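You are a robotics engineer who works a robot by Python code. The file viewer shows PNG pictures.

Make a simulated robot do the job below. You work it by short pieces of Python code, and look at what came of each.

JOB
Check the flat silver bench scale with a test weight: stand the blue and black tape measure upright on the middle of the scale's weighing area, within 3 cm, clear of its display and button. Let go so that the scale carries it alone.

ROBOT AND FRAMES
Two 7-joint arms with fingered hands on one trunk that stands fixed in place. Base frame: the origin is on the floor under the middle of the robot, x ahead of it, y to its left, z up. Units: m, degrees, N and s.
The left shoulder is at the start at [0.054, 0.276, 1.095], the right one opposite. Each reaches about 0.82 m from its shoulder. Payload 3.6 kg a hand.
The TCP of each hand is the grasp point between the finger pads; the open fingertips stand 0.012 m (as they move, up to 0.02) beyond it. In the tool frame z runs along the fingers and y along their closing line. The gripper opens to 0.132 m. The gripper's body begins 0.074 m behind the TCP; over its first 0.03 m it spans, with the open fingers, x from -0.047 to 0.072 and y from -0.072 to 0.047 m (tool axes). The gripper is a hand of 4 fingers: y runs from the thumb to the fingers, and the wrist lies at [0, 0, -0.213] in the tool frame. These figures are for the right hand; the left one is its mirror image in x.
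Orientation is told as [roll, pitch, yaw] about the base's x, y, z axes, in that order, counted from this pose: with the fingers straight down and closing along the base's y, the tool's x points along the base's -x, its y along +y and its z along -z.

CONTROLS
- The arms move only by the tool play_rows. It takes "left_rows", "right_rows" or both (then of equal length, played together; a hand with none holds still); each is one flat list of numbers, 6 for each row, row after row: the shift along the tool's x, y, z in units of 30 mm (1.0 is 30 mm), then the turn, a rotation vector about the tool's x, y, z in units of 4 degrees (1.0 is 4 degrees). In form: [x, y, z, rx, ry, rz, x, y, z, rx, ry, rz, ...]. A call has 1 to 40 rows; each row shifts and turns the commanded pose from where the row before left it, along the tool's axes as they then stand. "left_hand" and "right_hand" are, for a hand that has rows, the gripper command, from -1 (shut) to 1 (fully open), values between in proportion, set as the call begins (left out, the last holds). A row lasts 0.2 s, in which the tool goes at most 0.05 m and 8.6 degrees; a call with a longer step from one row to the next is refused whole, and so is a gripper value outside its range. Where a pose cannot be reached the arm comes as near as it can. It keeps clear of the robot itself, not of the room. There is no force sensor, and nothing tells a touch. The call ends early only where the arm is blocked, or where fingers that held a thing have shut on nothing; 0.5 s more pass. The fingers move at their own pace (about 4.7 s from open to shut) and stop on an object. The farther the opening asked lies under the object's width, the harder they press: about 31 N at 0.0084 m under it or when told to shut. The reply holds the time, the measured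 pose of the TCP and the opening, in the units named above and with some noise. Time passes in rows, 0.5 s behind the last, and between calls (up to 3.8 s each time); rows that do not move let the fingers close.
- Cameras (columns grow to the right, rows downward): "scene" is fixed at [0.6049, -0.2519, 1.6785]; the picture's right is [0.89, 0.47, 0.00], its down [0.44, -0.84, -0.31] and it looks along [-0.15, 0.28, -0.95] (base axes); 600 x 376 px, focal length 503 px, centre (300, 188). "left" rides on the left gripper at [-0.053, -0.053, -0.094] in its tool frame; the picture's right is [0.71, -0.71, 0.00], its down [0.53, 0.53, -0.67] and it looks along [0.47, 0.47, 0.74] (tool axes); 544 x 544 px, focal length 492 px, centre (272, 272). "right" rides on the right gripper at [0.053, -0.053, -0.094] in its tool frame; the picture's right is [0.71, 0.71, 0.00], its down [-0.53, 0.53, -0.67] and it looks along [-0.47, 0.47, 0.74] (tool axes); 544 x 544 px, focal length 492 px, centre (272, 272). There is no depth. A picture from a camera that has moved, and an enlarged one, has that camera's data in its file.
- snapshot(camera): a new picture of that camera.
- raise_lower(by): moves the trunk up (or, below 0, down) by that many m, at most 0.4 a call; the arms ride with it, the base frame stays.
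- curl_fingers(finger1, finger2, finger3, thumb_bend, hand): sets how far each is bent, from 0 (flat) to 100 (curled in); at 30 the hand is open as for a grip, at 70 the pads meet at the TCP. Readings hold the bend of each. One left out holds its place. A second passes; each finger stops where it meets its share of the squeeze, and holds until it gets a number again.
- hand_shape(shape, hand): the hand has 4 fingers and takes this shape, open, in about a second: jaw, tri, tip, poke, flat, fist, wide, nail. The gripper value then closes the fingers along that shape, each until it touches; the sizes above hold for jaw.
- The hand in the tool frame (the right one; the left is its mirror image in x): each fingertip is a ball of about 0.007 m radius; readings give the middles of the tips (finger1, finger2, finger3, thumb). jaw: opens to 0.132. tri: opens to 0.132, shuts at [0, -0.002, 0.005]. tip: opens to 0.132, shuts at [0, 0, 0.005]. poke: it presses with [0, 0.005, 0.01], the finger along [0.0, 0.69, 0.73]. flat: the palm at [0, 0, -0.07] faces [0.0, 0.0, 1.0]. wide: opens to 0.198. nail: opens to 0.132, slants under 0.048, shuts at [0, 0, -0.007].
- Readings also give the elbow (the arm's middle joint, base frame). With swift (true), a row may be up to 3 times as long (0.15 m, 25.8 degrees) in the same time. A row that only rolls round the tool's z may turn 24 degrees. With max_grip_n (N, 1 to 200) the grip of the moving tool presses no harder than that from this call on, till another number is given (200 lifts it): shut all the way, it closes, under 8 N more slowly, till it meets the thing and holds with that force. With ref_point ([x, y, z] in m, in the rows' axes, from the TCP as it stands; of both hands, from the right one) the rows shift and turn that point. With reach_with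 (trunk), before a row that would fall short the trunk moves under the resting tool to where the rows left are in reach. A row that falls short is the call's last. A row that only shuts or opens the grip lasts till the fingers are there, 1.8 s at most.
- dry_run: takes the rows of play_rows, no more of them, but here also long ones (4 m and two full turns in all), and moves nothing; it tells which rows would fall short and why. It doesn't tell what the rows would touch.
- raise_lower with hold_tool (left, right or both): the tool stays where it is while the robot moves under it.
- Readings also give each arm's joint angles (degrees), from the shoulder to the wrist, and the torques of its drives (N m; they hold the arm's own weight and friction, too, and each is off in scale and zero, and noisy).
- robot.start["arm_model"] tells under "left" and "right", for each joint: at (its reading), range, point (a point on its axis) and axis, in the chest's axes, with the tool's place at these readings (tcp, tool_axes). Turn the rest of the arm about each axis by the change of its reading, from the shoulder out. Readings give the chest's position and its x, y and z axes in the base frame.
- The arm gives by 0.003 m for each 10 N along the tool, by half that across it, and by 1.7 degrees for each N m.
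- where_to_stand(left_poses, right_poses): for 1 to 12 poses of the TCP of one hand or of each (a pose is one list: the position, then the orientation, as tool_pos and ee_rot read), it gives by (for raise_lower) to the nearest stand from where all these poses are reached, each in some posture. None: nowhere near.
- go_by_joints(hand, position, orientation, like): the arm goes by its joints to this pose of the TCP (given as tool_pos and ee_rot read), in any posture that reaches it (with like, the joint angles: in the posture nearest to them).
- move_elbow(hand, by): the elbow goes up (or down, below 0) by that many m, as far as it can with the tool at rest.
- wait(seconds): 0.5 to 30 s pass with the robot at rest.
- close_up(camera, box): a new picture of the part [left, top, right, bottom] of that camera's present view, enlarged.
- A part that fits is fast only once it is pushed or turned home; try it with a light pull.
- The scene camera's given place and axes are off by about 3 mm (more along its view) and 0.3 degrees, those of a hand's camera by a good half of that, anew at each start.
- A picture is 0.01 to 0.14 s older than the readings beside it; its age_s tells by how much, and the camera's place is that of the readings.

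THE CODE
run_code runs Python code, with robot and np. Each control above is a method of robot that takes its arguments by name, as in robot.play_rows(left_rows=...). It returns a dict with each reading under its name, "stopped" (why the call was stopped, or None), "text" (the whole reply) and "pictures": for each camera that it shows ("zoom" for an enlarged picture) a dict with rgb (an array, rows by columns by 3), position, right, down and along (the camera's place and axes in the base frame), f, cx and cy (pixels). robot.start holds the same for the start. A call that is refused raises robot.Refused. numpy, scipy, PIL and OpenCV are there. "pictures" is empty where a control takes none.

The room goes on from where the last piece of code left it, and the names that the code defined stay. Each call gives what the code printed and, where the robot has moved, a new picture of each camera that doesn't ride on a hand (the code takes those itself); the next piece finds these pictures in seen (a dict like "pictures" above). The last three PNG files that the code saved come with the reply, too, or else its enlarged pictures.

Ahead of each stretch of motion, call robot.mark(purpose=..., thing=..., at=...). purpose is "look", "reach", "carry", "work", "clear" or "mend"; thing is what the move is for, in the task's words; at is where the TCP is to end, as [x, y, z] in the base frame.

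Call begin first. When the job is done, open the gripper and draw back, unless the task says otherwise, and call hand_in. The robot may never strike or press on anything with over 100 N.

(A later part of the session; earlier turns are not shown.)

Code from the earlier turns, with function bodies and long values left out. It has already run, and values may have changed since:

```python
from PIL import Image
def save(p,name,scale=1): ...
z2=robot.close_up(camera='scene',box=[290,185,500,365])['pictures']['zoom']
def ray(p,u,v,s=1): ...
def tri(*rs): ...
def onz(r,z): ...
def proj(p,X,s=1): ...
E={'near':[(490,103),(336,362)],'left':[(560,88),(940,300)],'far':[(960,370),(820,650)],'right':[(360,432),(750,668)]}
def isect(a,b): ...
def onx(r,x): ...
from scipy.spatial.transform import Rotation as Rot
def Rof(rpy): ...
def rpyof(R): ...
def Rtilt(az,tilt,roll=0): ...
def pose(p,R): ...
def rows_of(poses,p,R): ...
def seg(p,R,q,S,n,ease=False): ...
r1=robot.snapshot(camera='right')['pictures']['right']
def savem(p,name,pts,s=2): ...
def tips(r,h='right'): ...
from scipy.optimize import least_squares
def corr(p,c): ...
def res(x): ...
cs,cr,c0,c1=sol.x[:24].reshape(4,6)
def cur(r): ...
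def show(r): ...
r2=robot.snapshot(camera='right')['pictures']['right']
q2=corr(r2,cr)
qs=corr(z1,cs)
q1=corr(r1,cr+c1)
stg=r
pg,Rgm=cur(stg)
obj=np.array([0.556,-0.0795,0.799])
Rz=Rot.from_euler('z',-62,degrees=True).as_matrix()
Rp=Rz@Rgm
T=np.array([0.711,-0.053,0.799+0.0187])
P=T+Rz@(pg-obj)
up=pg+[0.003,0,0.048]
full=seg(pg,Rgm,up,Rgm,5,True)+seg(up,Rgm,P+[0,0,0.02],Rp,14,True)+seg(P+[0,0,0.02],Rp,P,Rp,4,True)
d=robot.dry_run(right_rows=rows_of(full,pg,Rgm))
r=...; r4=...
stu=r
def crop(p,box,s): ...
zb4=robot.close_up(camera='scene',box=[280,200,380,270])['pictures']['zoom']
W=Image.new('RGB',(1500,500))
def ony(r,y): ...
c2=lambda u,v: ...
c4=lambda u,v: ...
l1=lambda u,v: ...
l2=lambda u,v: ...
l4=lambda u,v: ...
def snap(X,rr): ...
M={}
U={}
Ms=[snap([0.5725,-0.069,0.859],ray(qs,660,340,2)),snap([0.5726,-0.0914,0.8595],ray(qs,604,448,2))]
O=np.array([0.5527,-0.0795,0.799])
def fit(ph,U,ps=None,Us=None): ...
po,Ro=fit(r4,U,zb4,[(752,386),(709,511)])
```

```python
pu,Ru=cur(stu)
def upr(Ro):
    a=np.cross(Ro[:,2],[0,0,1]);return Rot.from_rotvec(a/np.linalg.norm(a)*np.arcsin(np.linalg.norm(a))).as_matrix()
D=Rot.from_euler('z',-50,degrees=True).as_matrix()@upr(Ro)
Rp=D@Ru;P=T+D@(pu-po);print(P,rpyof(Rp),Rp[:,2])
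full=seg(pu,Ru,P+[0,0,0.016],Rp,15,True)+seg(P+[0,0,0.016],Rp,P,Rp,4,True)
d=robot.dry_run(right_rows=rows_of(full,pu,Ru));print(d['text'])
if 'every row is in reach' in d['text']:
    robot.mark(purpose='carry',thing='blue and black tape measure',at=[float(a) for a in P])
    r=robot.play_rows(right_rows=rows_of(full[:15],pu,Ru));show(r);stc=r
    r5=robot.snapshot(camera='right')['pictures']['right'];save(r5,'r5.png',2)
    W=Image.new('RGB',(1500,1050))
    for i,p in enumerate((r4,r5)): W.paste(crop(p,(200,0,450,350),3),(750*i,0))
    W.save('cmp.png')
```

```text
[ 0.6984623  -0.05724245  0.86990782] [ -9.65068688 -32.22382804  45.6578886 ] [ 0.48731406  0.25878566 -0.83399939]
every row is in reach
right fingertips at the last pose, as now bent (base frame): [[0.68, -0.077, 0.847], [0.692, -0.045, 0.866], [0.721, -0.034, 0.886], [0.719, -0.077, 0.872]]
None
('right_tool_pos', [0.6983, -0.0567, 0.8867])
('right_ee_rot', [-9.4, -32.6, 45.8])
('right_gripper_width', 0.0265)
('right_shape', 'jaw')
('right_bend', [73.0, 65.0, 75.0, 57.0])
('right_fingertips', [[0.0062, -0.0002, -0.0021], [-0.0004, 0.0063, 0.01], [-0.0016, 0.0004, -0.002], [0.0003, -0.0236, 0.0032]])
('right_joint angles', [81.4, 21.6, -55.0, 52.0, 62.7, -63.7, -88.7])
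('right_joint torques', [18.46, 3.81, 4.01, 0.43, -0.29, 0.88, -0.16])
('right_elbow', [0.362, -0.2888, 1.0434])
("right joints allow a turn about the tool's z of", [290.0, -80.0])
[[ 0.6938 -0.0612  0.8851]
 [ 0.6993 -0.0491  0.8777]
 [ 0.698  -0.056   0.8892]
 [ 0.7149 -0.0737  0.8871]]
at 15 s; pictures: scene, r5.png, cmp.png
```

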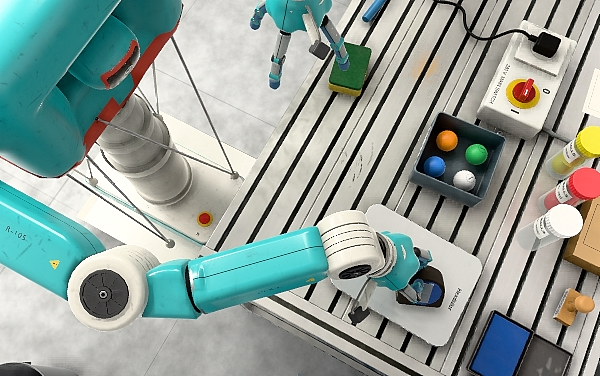

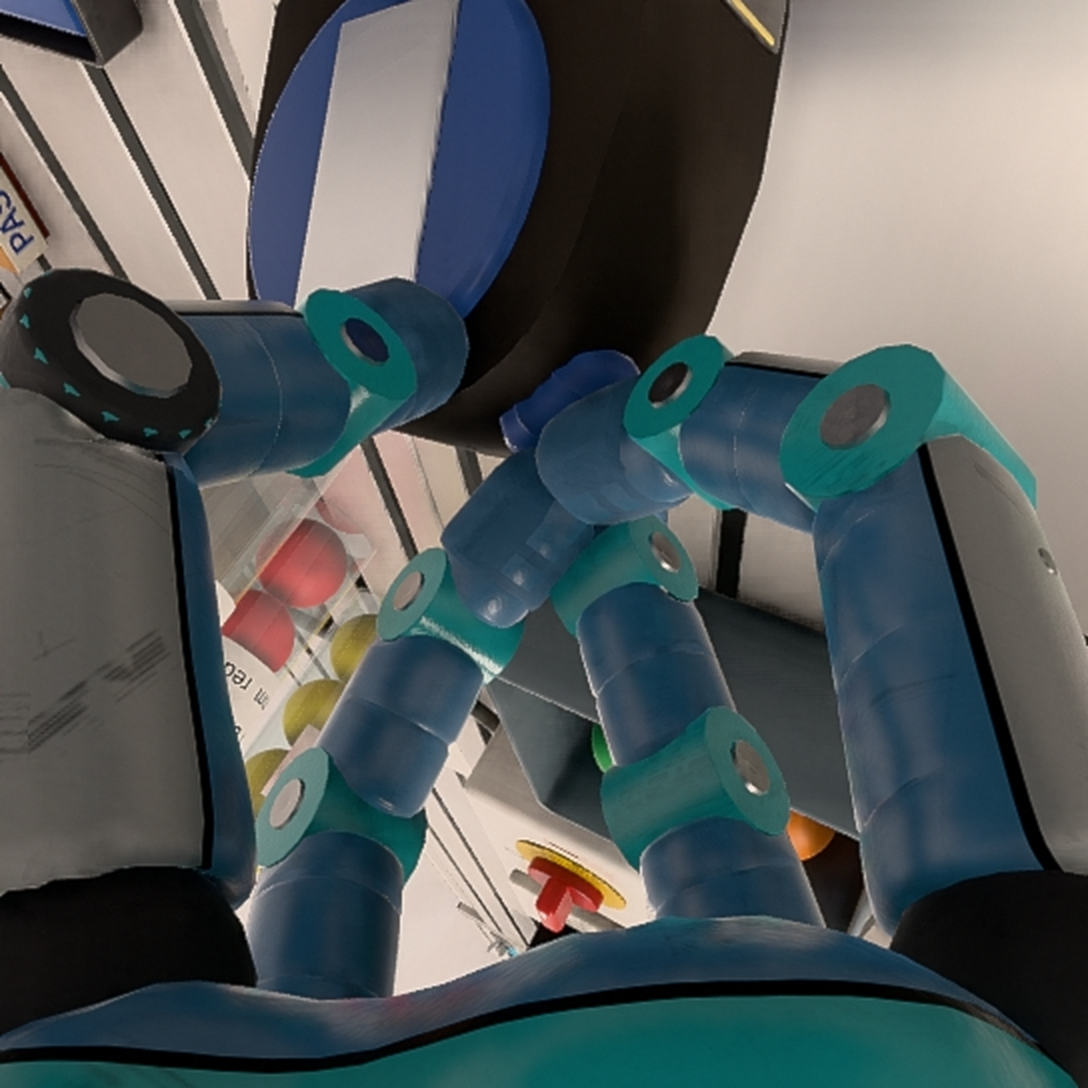

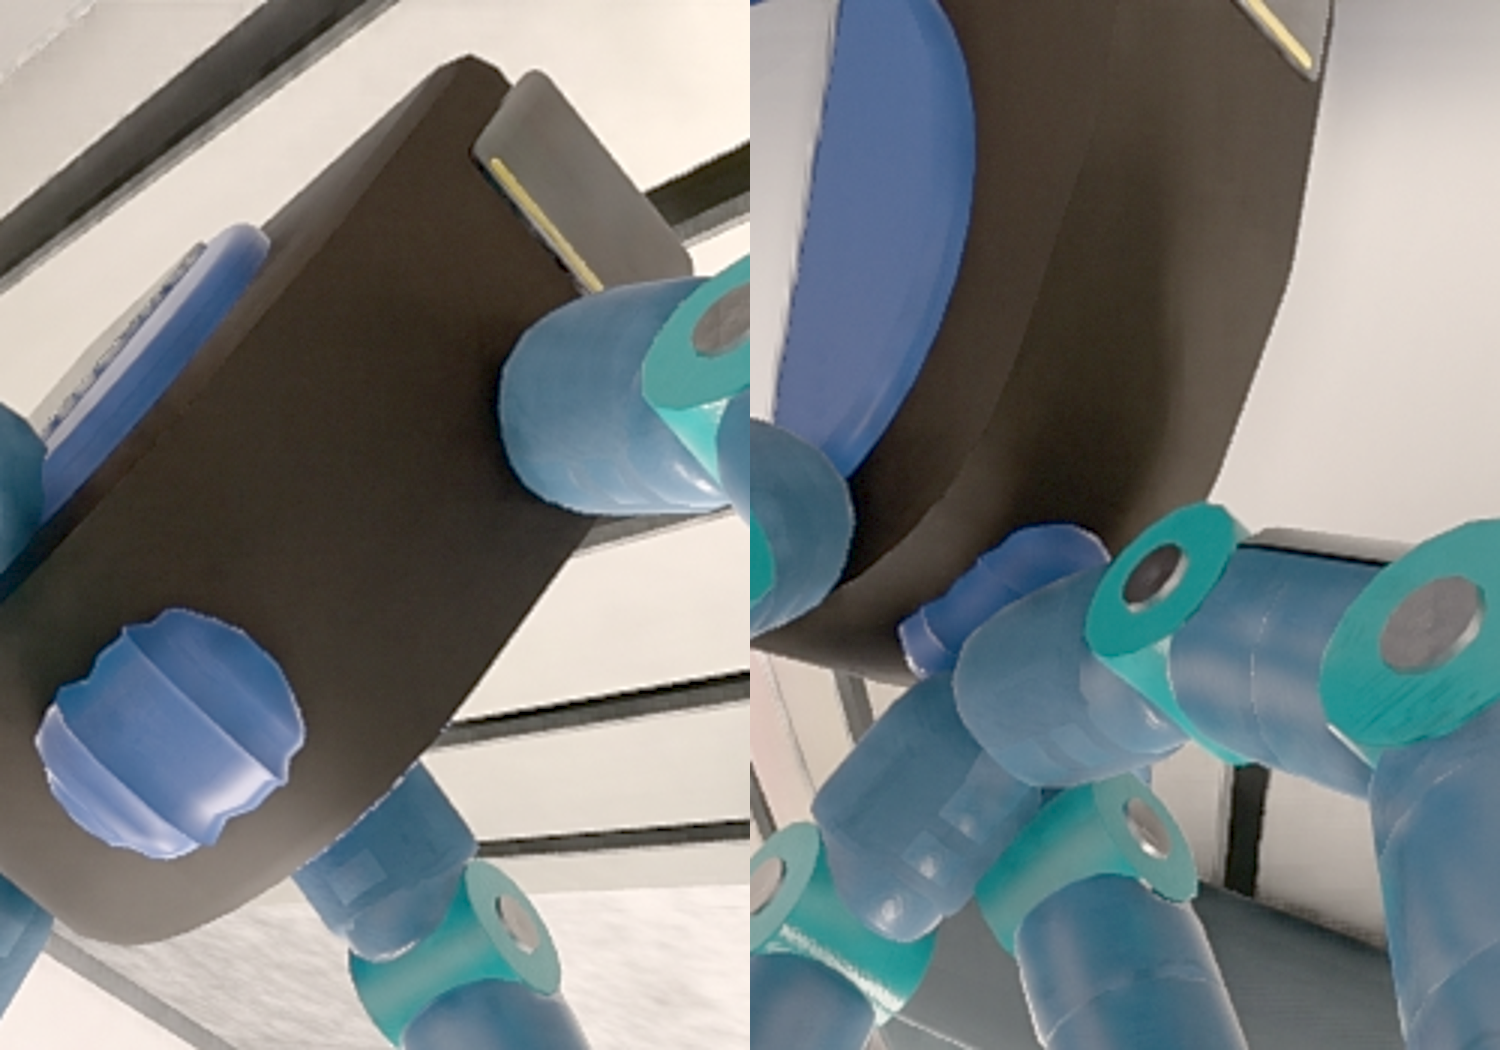

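```python
zb5=robot.close_up(camera='scene',box=[365,245,475,320])['pictures']['zoom'];save(zb5,'zb5.png',2)
r6=robot.snapshot(camera='right')['pictures']['right'];crop(r6,(0,0,544,544),2).save('r6.png')
print(stc['text'])
```

```text
clock: 14.8
left_tool_pos: [0.4001, 0.1267, 1.0467]
left_ee_rot: [-0.1, 0.1, 0.0]
left_gripper_width: 0.1319
left_shape: jaw
left_bend: [30.0, 30.0, 30.0, 30.0]
left_fingertips: [[-0.0728, -0.0005, 0.0049], [-0.0004, 0.073, 0.0046], [0.0723, 0.0, 0.0045], [-0.0001, -0.0734, 0.005]]
left_joint angles: [93.5, 45.4, -49.8, 105.4, -74.8, 111.4, -6.1]
left_joint torques: [9.31, 5.07, 7.88, -1.3, 0.03, -0.09, -0.01]
left_elbow: [0.3418, 0.3877, 1.1492]
right_tool_pos: [0.6983, -0.0567, 0.8867]
right_ee_rot: [-9.4, -32.6, 45.8]
right_gripper_width: 0.0265
right_shape: jaw
right_bend: [73.0, 65.0, 75.0, 57.0]
right_fingertips: [[0.0062, -0.0002, -0.0021], [-0.0004, 0.0063, 0.01], [-0.0016, 0.0004, -0.002], [0.0003, -0.0236, 0.0032]]
right_joint angles: [81.4, 21.6, -55.0, 52.0, 62.7, -63.7, -88.7]
right_joint torques: [18.46, 3.81, 4.01, 0.43, -0.29, 0.88, -0.16]
right_elbow: [0.362, -0.2888, 1.0434]
right joints allow a turn about the tool's z of: [290.0, -80.0]
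trunk travel left (down, up): [-0.353, 0.323]
chest position: [0.0141, -0.0004, 1.0755]
chest axes: [[0.9981, 0.0, -0.0622], [0.0, 1.0, 0.0001], [0.0622, -0.0001, 0.9981]]
at 15 s; pictures: zb5.png, r6.png
```

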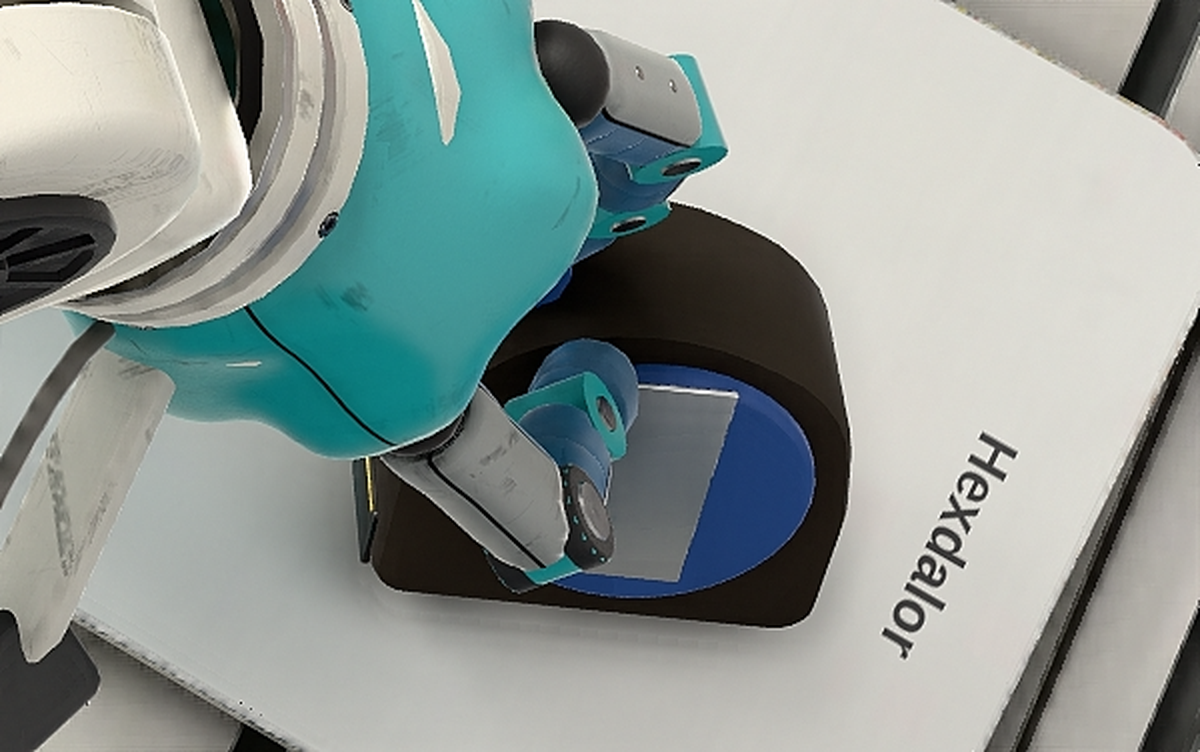

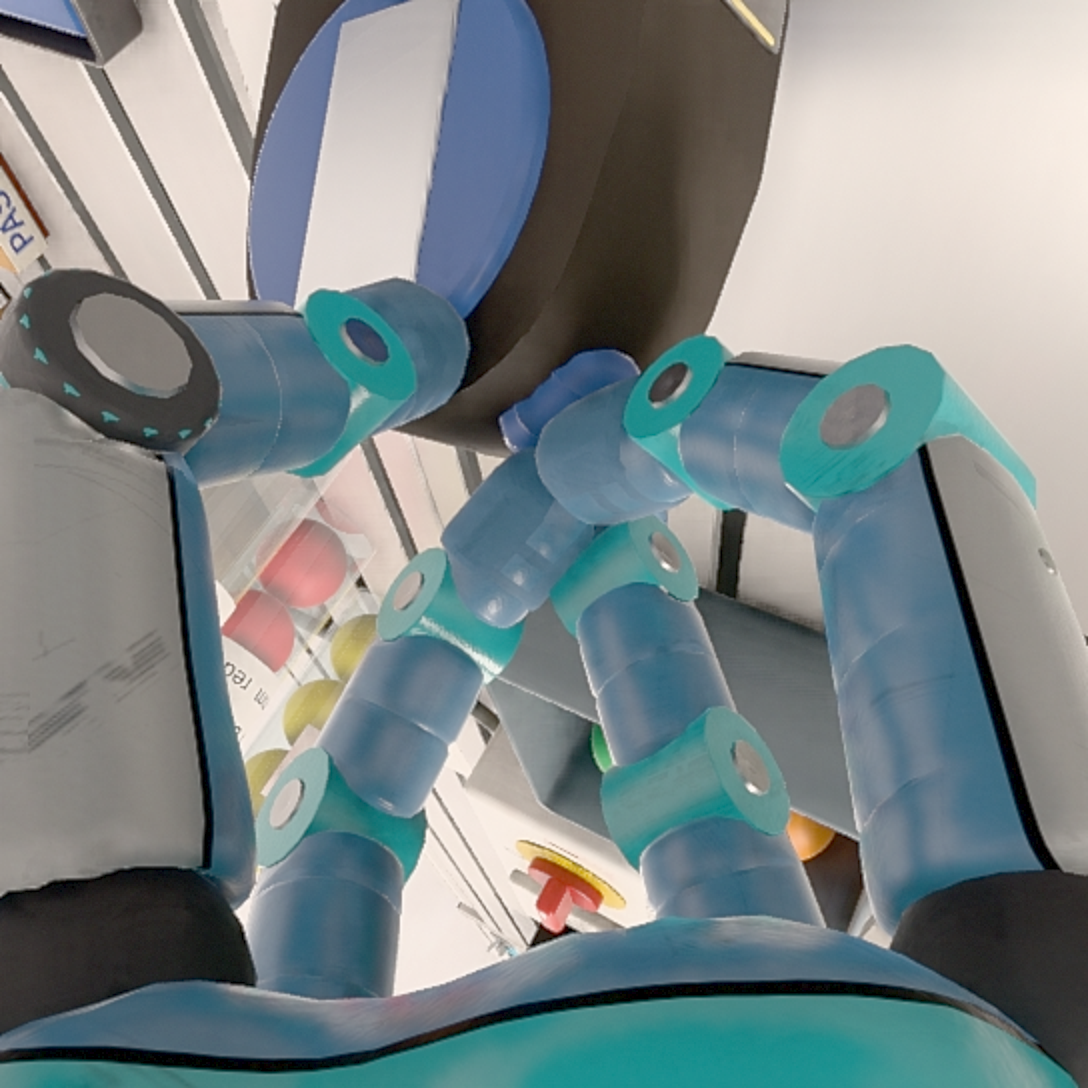

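```python
q6=corr(r6,cr);qz=corr(zb5,cs)
print('clip bottom far',tri(ray(qz,679,581,2),ray(q6,341,25,2)))
ya=snap([0.5435,-0.1169,0.812],ray(q2,845,255,2))
ob=[(qz,[0.5726,-0.0685,0.8155],(679,581),4),(q6,[0.5726,-0.0685,0.8155],(341,25),6),(qz,Ms[0],(738,393),4),(q6,ya,(770,43),6),(qz,M['yb'],(374,512),4),(qz,M['hb'],(366,562),5),(q6,M['l0'],((200+(975-750)/3)*2,560/3*2),10),(q6,M['l2'],((200+(920-750)/3)*2,610/3*2),10)]
def fit2(ob,x0):
    def f(x):
        Rr=Rot.from_rotvec(x[3:]).as_matrix()
        return np.concatenate([(proj(c,Rr@(np.array(m)-O)+x[:3],2)-u)/s for c,m,u,s in ob])
    s=least_squares(f,x0);Rr=Rot.from_rotvec(s.x[3:]).as_matrix()
    print('cost',s.cost,s.fun.round(1),'\nbase',s.x[:3].round(4),'\naxes',Rr.T.round(3),'lean',np.degrees(np.arccos(Rr[2,2])))
    return s.x[:3],Rr
po,Ro=fit2(ob,np.r_[0.72,-0.07,0.82,0,0,-1.1])
for c in [(-.014,-.03,0),(.014,-.03,0),(-.014,.03,0),(.014,.03,0),(0,0,0.034)]:print(c,(po+Ro@c).round(4))
print('tips in object frame',((tips(stc)-po)@Ro).round(4))
print('bottom edge on scale',onz(ray(qz,400,591,2),0.8177),onz(ray(qz,785,628,2),0.8177))
```

```text
clip bottom far (array([ 0.7473, -0.0883,  0.8495]), [0.0008, 0.0008])
cost 3.245255460953022 [ 0.3 -1.4 -0.5 -0.8 -0.   0.7 -0.1 -1.2  0.2 -0.6 -0.4 -0.1  0.2  0.8
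 -0.1  0.4] 
base [ 0.7339 -0.0857  0.8248] 
axes [[ 0.342 -0.761  0.552]
 [ 0.919  0.393 -0.027]
 [-0.196  0.517  0.833]] lean 33.554279767791826
(-0.014, -0.03, 0) [ 0.7015 -0.0869  0.8179]
(0.014, -0.03, 0) [ 0.7111 -0.1082  0.8333]
(-0.014, 0.03, 0) [ 0.7567 -0.0633  0.8162]
(0.014, 0.03, 0) [ 0.7662 -0.0846  0.8317]
(0, 0, 0.034) [ 0.7272 -0.0681  0.8531]
tips in object frame [[ 0.0009 -0.0288  0.0709]
 [-0.0104 -0.0188  0.0698]
 [ 0.0007 -0.023   0.0761]
 [ 0.0189 -0.0144  0.0619]]
bottom edge on scale [ 0.7128 -0.1059  0.8177] [ 0.7718 -0.0816  0.8177]
at 15 s; pictures: none, as the robot has not moved
```

```python
pc,Rc=cur(stc)
piv=po+Ro@[-0.0135,0,0];ax=Ro[:,1].copy();ax[2]=0;ax/=np.linalg.norm(ax)
ang=32.5;n=9;path=[]
for i in range(1,n+1):
    t=0.5-0.5*np.cos(np.pi*i/n);Q=Rot.from_rotvec(ax*np.radians(ang*t)).as_matrix()
    path.append((piv+Q@(pc-piv)+[0,0,-0.001*min(1,2*t)],Q@Rc))
print('up after',Q@Ro[:,2],path[-1][0],rpyof(path[-1][1]))
d=robot.dry_run(right_rows=rows_of(path,pc,Rc));print(d['text'])
if 'every row is in reach' in d['text'] and (Q@Ro[:,2])[2]>0.99:
    robot.mark(purpose='mend',thing='blue and black tape measure',at=[float(a) for a in path[-1][0]])
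    r=robot.play_rows(right_rows=rows_of(path,pc,Rc));show(r);stm=r
    zb7=robot.close_up(camera='scene',box=[365,250,485,330])['pictures']['zoom'];save(zb7,'zb7.png',2)
    r7=robot.snapshot(camera='right')['pictures']['right'];crop(r7,(0,0,544,544),2).save('r7.png')
```

```text
up after [0.01377032 0.02547146 0.9995807 ] [ 0.71476361 -0.09520699  0.89063346] [ 30.21665115 -38.95553984  21.98116972]
every row is in reach
right fingertips at the last pose, as now bent (base frame): [[0.71, -0.098, 0.888], [0.715, -0.084, 0.886], [0.716, -0.095, 0.893], [0.731, -0.109, 0.88]]
None
('right_tool_pos', [0.7145, -0.0958, 0.8909])
('right_ee_rot', [30.2, -39.2, 22.0])
('right_gripper_width', 0.0234)
('right_shape', 'jaw')
('right_bend', [73.0, 65.0, 75.0, 58.0])
('right_fingertips', [[0.0059, 0.0004, -0.0007], [-0.0004, 0.0063, 0.01], [-0.001, 0.0, -0.0019], [-0.0002, -0.0258, 0.0047]])
('right_joint angles', [78.6, 20.4, -33.9, 27.5, 89.4, -64.3, -115.9])
('right_joint torques', [18.98, 4.53, 2.58, 2.5, 0.31, 0.64, -0.11])
('right_elbow', [0.3605, -0.29, 1.0358])
("right joints allow a turn about the tool's z of", [280.0, -50.0])
[[ 0.7098 -0.0977  0.8878]
 [ 0.7141 -0.0847  0.8869]
 [ 0.7146 -0.0968  0.8928]
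 [ 0.7321 -0.1102  0.8778]]
at 17 s; pictures: scene, zb7.png, r7.png
```

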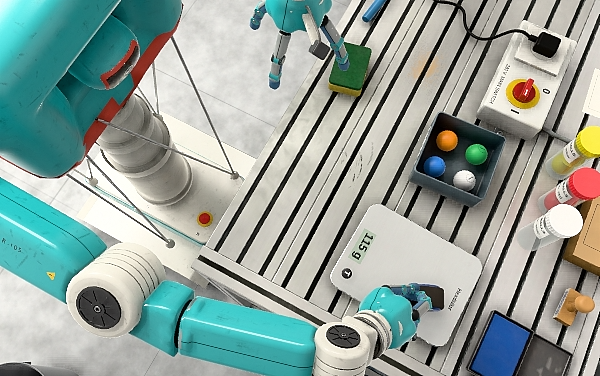

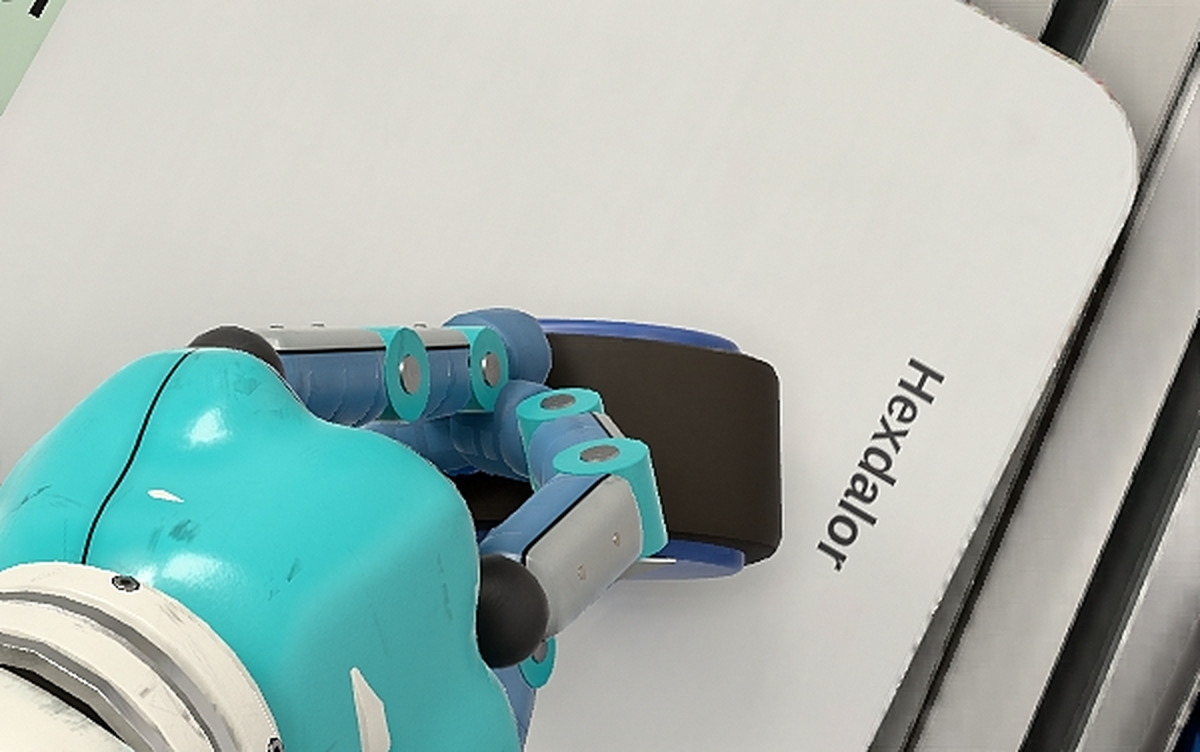

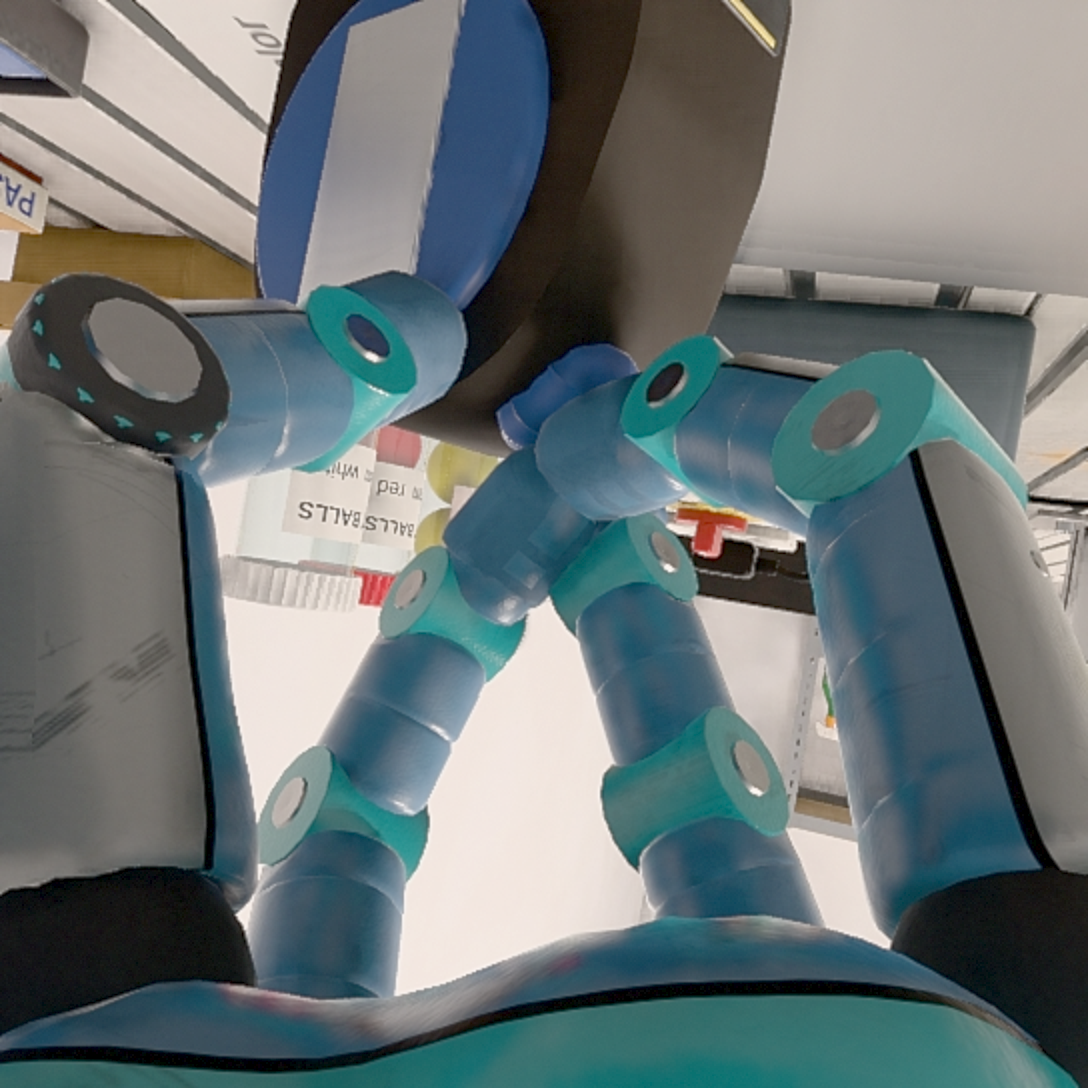

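```python
q7=corr(r7,cr);qz=corr(zb7,cs)
ob=[(q7,[0.5726,-0.0685,0.8155],(349,27),6),(qz,Ms[0],(674,563),4),(q7,ya,(772,47),6),(q7,M['l0'],(546,370),10),(q7,M['l2'],(511,402),10)]
po,Ro=fit2(ob,np.r_[0.73,-0.08,0.82,0,0,-1.1])
if Ro[2,2]>np.cos(np.radians(9)):
    robot.mark(purpose='mend',thing='blue and black tape measure',at=stm['right_tool_pos'])
    r=robot.curl_fingers(hand='right',finger2=45,thumb_bend=45);show(r);stm=r
    zb8=robot.close_up(camera='scene',box=[335,220,485,330])['pictures']['zoom'];save(zb8,'zb8.png',2)
    r8=robot.snapshot(camera='right')['pictures']['right'];crop(r8,(0,0,544,544),2).save('r8.png')
```

```text
cost 1.5775504412602916 [-0.3 -0.3 -1.  -0.8 -0.4  0.4 -0.4 -0.1 -0.9 -0.1] 
base [ 0.7342 -0.0829  0.8171] 
axes [[ 0.418 -0.906 -0.064]
 [ 0.908  0.419  0.   ]
 [ 0.026 -0.058  0.998]] lean 3.6434807656785404
None
('right_tool_pos', [0.7146, -0.0959, 0.8914])
('right_ee_rot', [30.0, -39.1, 22.0])
('right_gripper_width', 0.0339)
('right_shape', 'fingers')
('right_bend', [73.0, 59.0, 74.0, 44.0])
('right_fingertips', [[0.0059, 0.0004, -0.0007], [0.0001, 0.0197, 0.012], [-0.0013, 0.0005, -0.001], [-0.0003, -0.0479, 0.0047]])
('right_joint angles', [78.6, 20.4, -34.0, 27.7, 89.3, -64.3, -115.7])
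('right_joint torques', [17.89, 4.42, 2.08, 1.95, 0.2, 0.47, -0.14])
('right_elbow', [0.3605, -0.29, 1.0358])
[[ 0.7099 -0.0978  0.8883]
 [ 0.7062 -0.0744  0.8909]
 [ 0.7149 -0.0958  0.8931]
 [ 0.7459 -0.1255  0.8698]]
at 18 s; pictures: scene, zb8.png, r8.png
```

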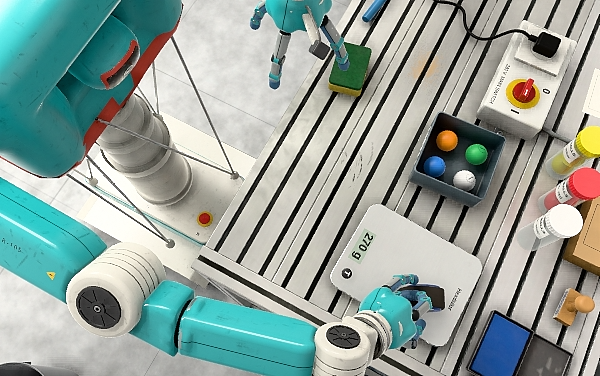

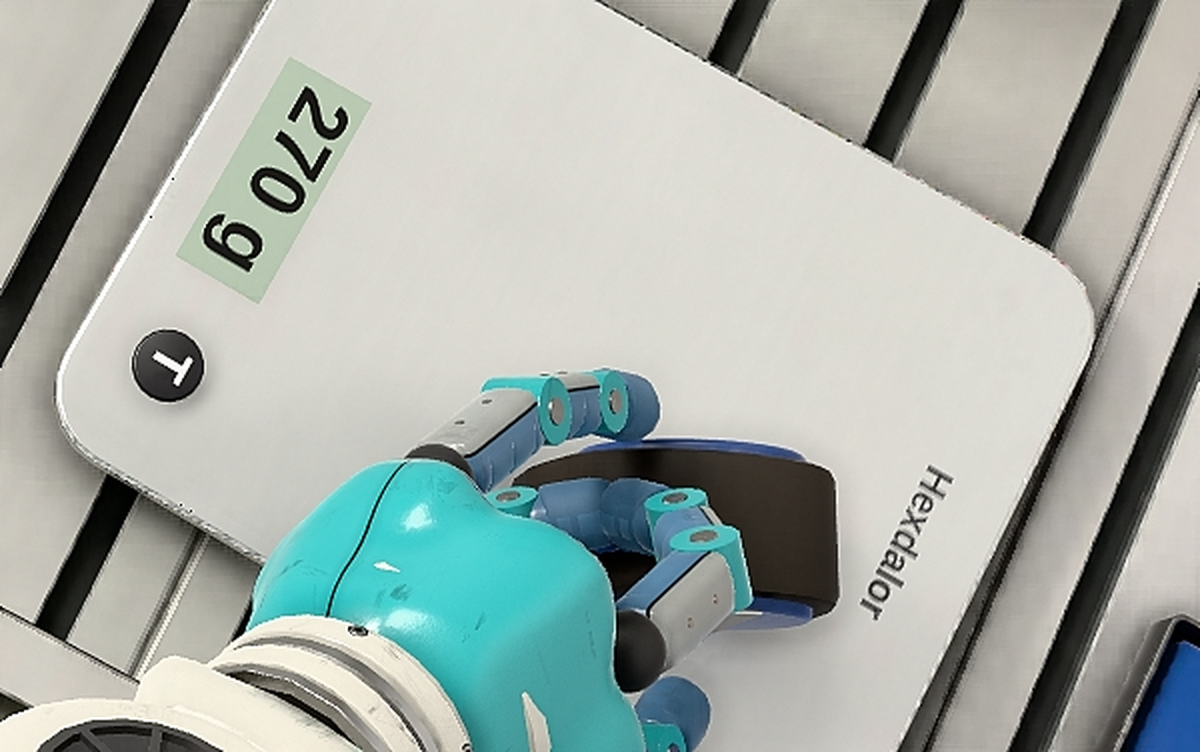

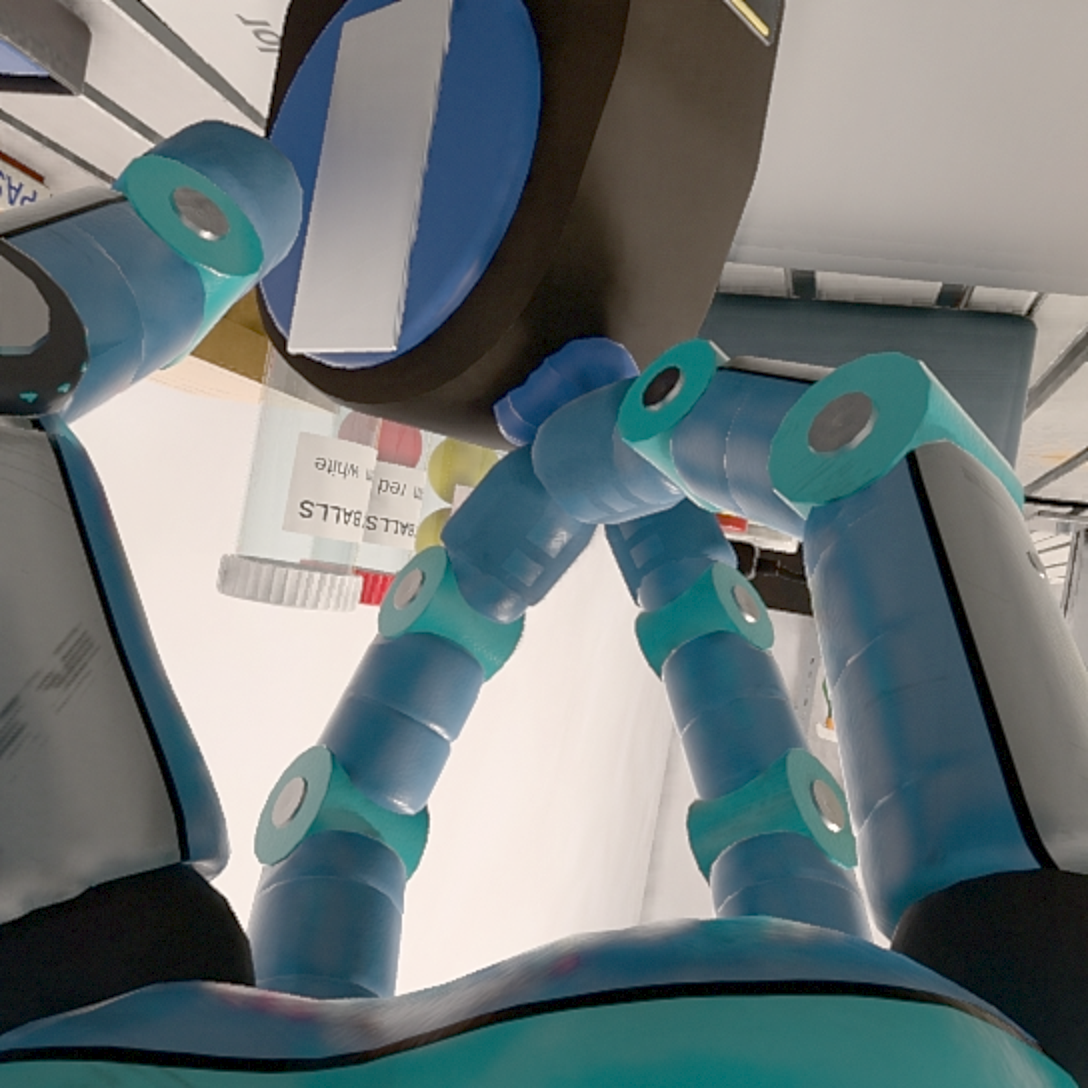

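```python
q8=corr(r8,cr);qz=corr(zb8,cs)
ob=[(q8,[0.5726,-0.0685,0.8155],(343,22),5),(qz,Ms[0],(755,615),3),(q8,Ms[0],(288,352),5),(q8,Ms[1],(395,350),5),(q8,ya,(763,34),6),(q8,M['l0'],(546,362),10),(q8,M['l2'],(509,393),10)]
po,Ro=fit2(ob,np.r_[0.73,-0.08,0.82,0,0,-1.1])
print('scale now',onz(ray(qz,290,57,2),0.8177),onz(ray(qz,372,102,2),0.8177),onz(ray(qz,259,304,2),0.8177))
print('scale before',onz(ray(qs,926,219,2),0.8177),onz(ray(qs,1039,283,2),0.8177),onz(ray(qs,884,560,2),0.8177))
qq=corr(z2,cs);L={k:[onz(ray(qq,*p,2),0.8177) for p in v] for k,v in E.items()}
C=np.array([isect(L['near'],L['left']),isect(L['far'],L['left']),isect(L['far'],L['right']),isect(L['near'],L['right'])]);print(C,C.mean(0))
print('discs',[onz(ray(qz,*u,2),0.852) for u in [(580,450),(805,458),(812,618),(838,540)]])
az=np.degrees(np.arctan2(Ro[1,1],Ro[0,1]));print(az)
Rob=Rot.from_euler('z',az-90,degrees=True).as_matrix();pob=np.r_[(po+Ro@[0,0,0.04])[:2],0.8177]
pm,Rm=cur(stm)
for tl_ in (31,33,35):
    Rg2=Rtilt(az,tl_);G2=pob+Rob@[0.001,-0.004,0.047]-0.007*Rg2[:,2]
    mid=pob+Rob@[0.001,-0.024,0.090]
    path=seg(pm,Rm,mid,Rg2,8,True)+seg(mid,Rg2,G2,Rg2,5,True)+seg(G2,Rg2,G2+[0,0,0.008],Rg2,1)
    print(tl_,G2,robot.dry_run(right_rows=rows_of(path,pm,Rm))['text'])
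print((pm-pob)@Rob,(tips(stm)-pob)@Rob)
```

```text
cost 3.451236392786791 [-0.8  0.8 -0.5 -0.8 -0.3 -1.2 -0.6 -0.6  0.3 -0.1  0.6  1.   0.3  1. ] 
base [ 0.7358 -0.0865  0.8172] 
axes [[ 0.419 -0.908 -0.   ]
 [ 0.908  0.419  0.007]
 [-0.006 -0.003  1.   ]] lean 0.38327908561565516
scale now [ 0.6046 -0.0165  0.8177] [ 0.6282 -0.0174  0.8177] [ 0.6251 -0.0774  0.8177]
scale before [ 0.6046 -0.0164  0.8177] [ 0.6284 -0.0176  0.8177] [ 0.6253 -0.0775  0.8177]
[[ 0.59758896  0.03849788]
 [ 0.81531582  0.0266488 ]
 [ 0.80440257 -0.14330518]
 [ 0.58641901 -0.13036551]] [ 0.70093159 -0.052131  ]
discs [array([ 0.7067, -0.0802,  0.852 ]), array([ 0.7546, -0.057 ,  0.852 ]), array([ 0.7704, -0.0904,  0.852 ]), array([ 0.7689, -0.071 ,  0.852 ])]
24.765600965580795
31 [ 0.72908669 -0.09070201  0.87070017] every row is in reach
right fingertips at the last pose, as now bent (base frame): [[0.724, -0.092, 0.876], [0.726, -0.069, 0.868], [0.73, -0.089, 0.88], [0.752, -0.132, 0.874]]
33 [ 0.72889854 -0.09078881  0.87057069] every row is in reach
right fingertips at the last pose, as now bent (base frame): [[0.724, -0.092, 0.876], [0.727, -0.068, 0.868], [0.73, -0.089, 0.88], [0.752, -0.132, 0.874]]
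35 [ 0.72871461 -0.09087367  0.87043406] every row is in reach
right fingertips at the last pose, as now bent (base frame): [[0.724, -0.092, 0.875], [0.727, -0.068, 0.868], [0.73, -0.089, 0.88], [0.752, -0.132, 0.874]]
[-0.00034865 -0.02293708  0.0737    ] [[-0.00059052 -0.02801846  0.07060468]
 [-0.02336974 -0.02156029  0.07321608]
 [-0.00026703 -0.02263566  0.07538597]
 [ 0.03960228 -0.00694153  0.05214413]]
at 18 s; pictures: scene
```

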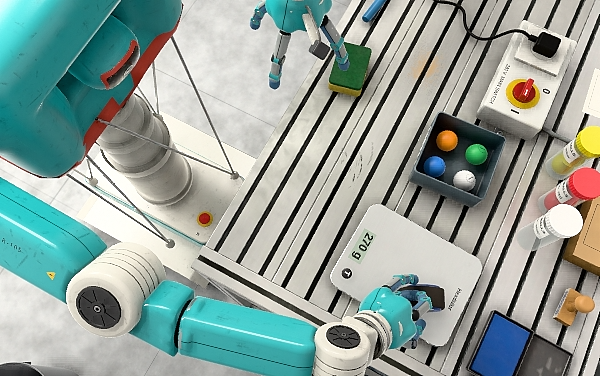

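```python
Rg2=Rtilt(az,34);G2=pob+Rob@[0.001,-0.004,0.047]-0.007*Rg2[:,2]
mid=pob+Rob@[0.001,-0.030,0.089]
rr=seg(pm,Rm,mid,Rg2,13,True)
path=[(pm+(mid-pm)*(1-(1-(i+1)/13)**4),S) for i,(_,S) in enumerate(rr)]
robot.mark(purpose='mend',thing='blue and black tape measure',at=[float(a) for a in G2])
r=robot.play_rows(right_rows=rows_of(path,pm,Rm),right_hand=0.45);show(r);stn=r
zb9=robot.close_up(camera='scene',box=[335,220,485,330])['pictures']['zoom'];save(zb9,'zb9.png',2)
r9=robot.snapshot(camera='right')['pictures']['right'];crop(r9,(0,0,544,544),2).save('r9.png');print(mid,rpyof(Rg2))
```

```text
None
('right_tool_pos', [0.7088, -0.0997, 0.9056])
('right_ee_rot', [-0.1, -33.6, 25.0])
('right_gripper_width', 0.0969)
('right_shape', 'jaw')
('right_bend', [41.0, 41.0, 41.0, 41.0])
('right_fingertips', [[0.0548, 0.0, 0.005], [0.0003, 0.0535, 0.0056], [-0.0538, -0.0002, 0.0056], [0.0004, -0.0551, 0.0063]])
('right_joint angles', [82.0, 26.6, -55.0, 53.7, 64.4, -65.3, -73.4])
('right_joint torques', [17.63, 5.08, 3.86, 0.7, -0.43, 0.48, -0.09])
('right_elbow', [0.3636, -0.3142, 1.0555])
("right joints allow a turn about the tool's z of", [280.0, -100.0])
[[ 0.6699 -0.1178  0.8711]
 [ 0.6888 -0.05    0.9007]
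 [ 0.7523 -0.0796  0.9307]
 [ 0.7349 -0.1483  0.9002]]
[ 0.70875162 -0.10008332  0.9067    ] [  0.         -34.          24.76560097]
at 21 s; pictures: scene, zb9.png, r9.png
```

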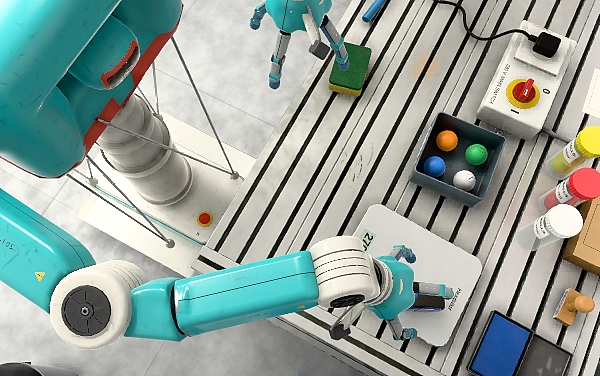

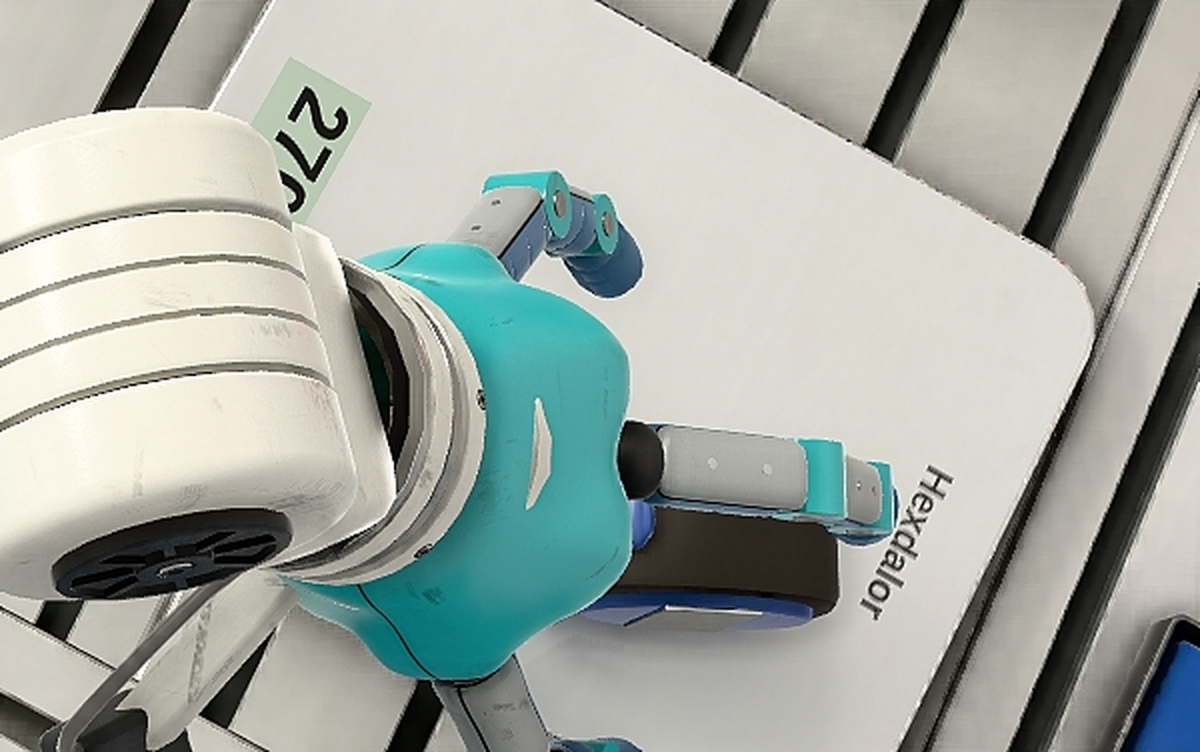

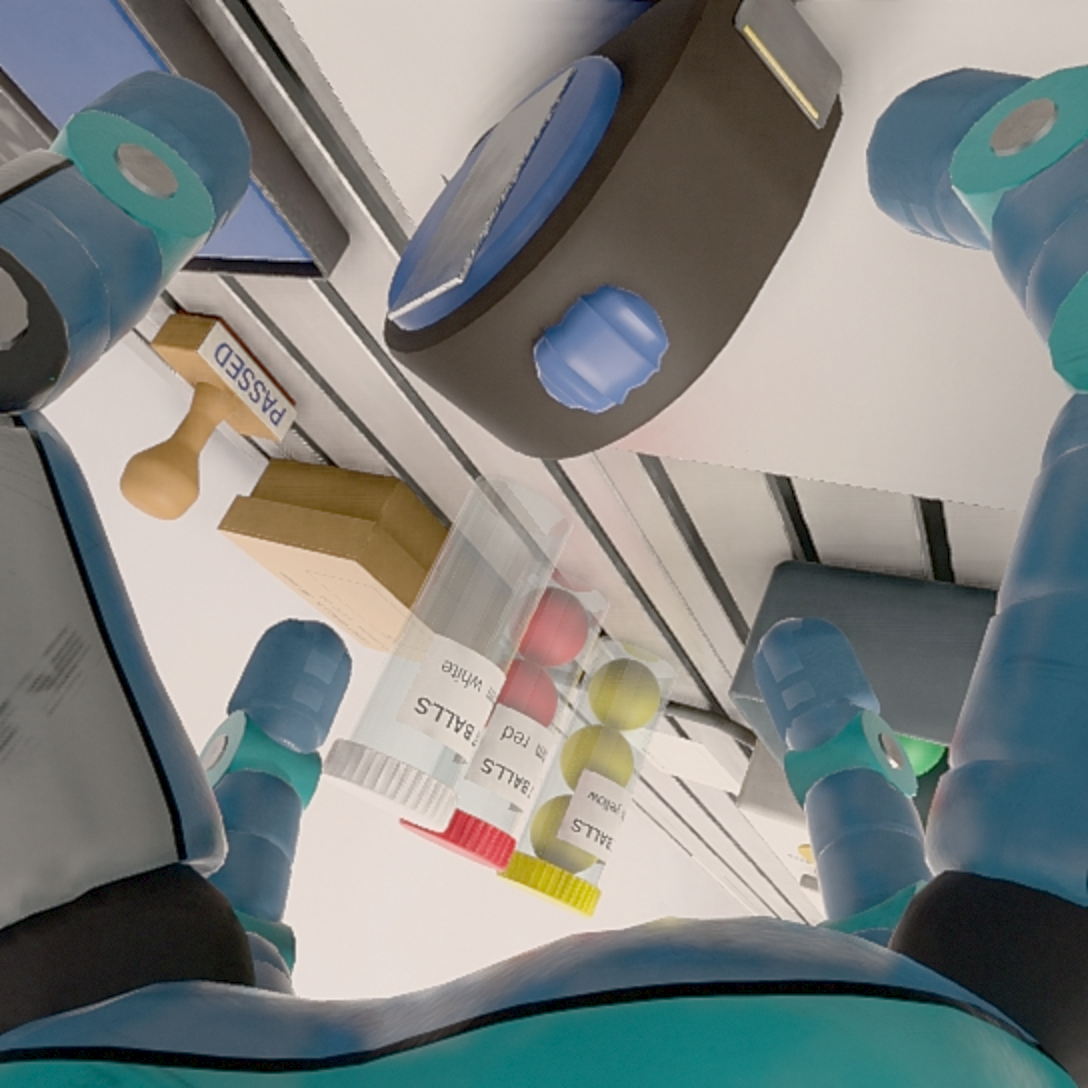

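```python
q9=corr(r9,cr);qz=corr(zb9,cs)
ob=[(q9,M['clb'],(576,68),5),(qz,Ms[0],(755,615),4),(qz,Ms[1],(664,607),4),(q9,Ms[0],(391,317),5),(q9,Ms[1],(461,280),5),(q9,ya,(817,116),5),(q9,M['yb'],(746,27),5)]
po,Ro=fit2(ob,np.r_[0.73,-0.08,0.82,0,0,-1.1])
pob=np.r_[(pob[:2]+(po+Ro@[0,0,0.04])[:2])/2,0.8177]
G2=pob+Rob@[0.001,-0.004,0.046]-0.006*Rg2[:,2]
p,R=cur(stn)
robot.mark(purpose='mend',thing='blue and black tape measure',at=[float(a) for a in G2])
r=robot.play_rows(right_rows=rows_of(seg(p,R,G2,Rg2,6,True),p,R));print(G2,r['right_tool_pos'],r['stopped'],((tips(r)-pob)@Rob).round(4))
r10=robot.snapshot(camera='right')['pictures']['right'];crop(r10,(0,0,544,544),2).save('r10.png')
if r['stopped'] is None and np.linalg.norm(cur(r)[0]-G2)<0.004:
    r=robot.curl_fingers(hand='right',finger2=70,thumb_bend=70);show(r);stq=r
    r11=robot.snapshot(camera='right')['pictures']['right'];crop(r11,(0,0,544,544),2).save('r11.png')
zb11=robot.close_up(camera='scene',box=[335,220,485,330])['pictures']['zoom'];save(zb11,'zb11.png',2)
```

```text
cost 3.5410088903975545 [-0.2 -0.5  0.1 -1.6 -1.  -0.8 -0.3 -0.9 -1.  -0.3  0.   0.8 -0.5 -0.2] 
base [ 0.7346 -0.0866  0.8161] 
axes [[ 0.428 -0.904  0.008]
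 [ 0.903  0.428 -0.024]
 [ 0.018  0.017  1.   ]] lean 1.4313485544578213
[ 0.72916856 -0.09025515  0.86867423] [0.73, -0.0893, 0.8694] None [[ 0.0001 -0.0487  0.0168]
 [-0.053  -0.0029  0.0469]
 [ 0.0011  0.0414  0.0773]
 [ 0.0556 -0.0034  0.0463]]
None
('right_tool_pos', [0.7299, -0.0896, 0.8696])
('right_ee_rot', [0.0, -34.2, 24.3])
('right_gripper_width', 0.0404)
('right_shape', 'fingers')
('right_bend', [41.0, 52.0, 41.0, 70.0])
('right_fingertips', [[0.0548, 0.0, 0.005], [0.0001, 0.0333, 0.0113], [-0.0538, -0.0002, 0.0056], [-0.0002, -0.0078, 0.0059]])
('right_joint angles', [82.2, 19.5, -55.0, 39.8, 64.4, -59.1, -79.6])
('right_joint torques', [17.81, 4.13, 3.76, 1.35, -0.11, 0.54, -0.11])
('right_elbow', [0.3633, -0.2732, 1.0453])
[[ 0.6912 -0.1071  0.8347]
 [ 0.7219 -0.0567  0.8602]
 [ 0.7734 -0.0702  0.8952]
 [ 0.7363 -0.0953  0.8648]]
at 24 s; pictures: scene, r10.png, r11.png, zb11.png
```

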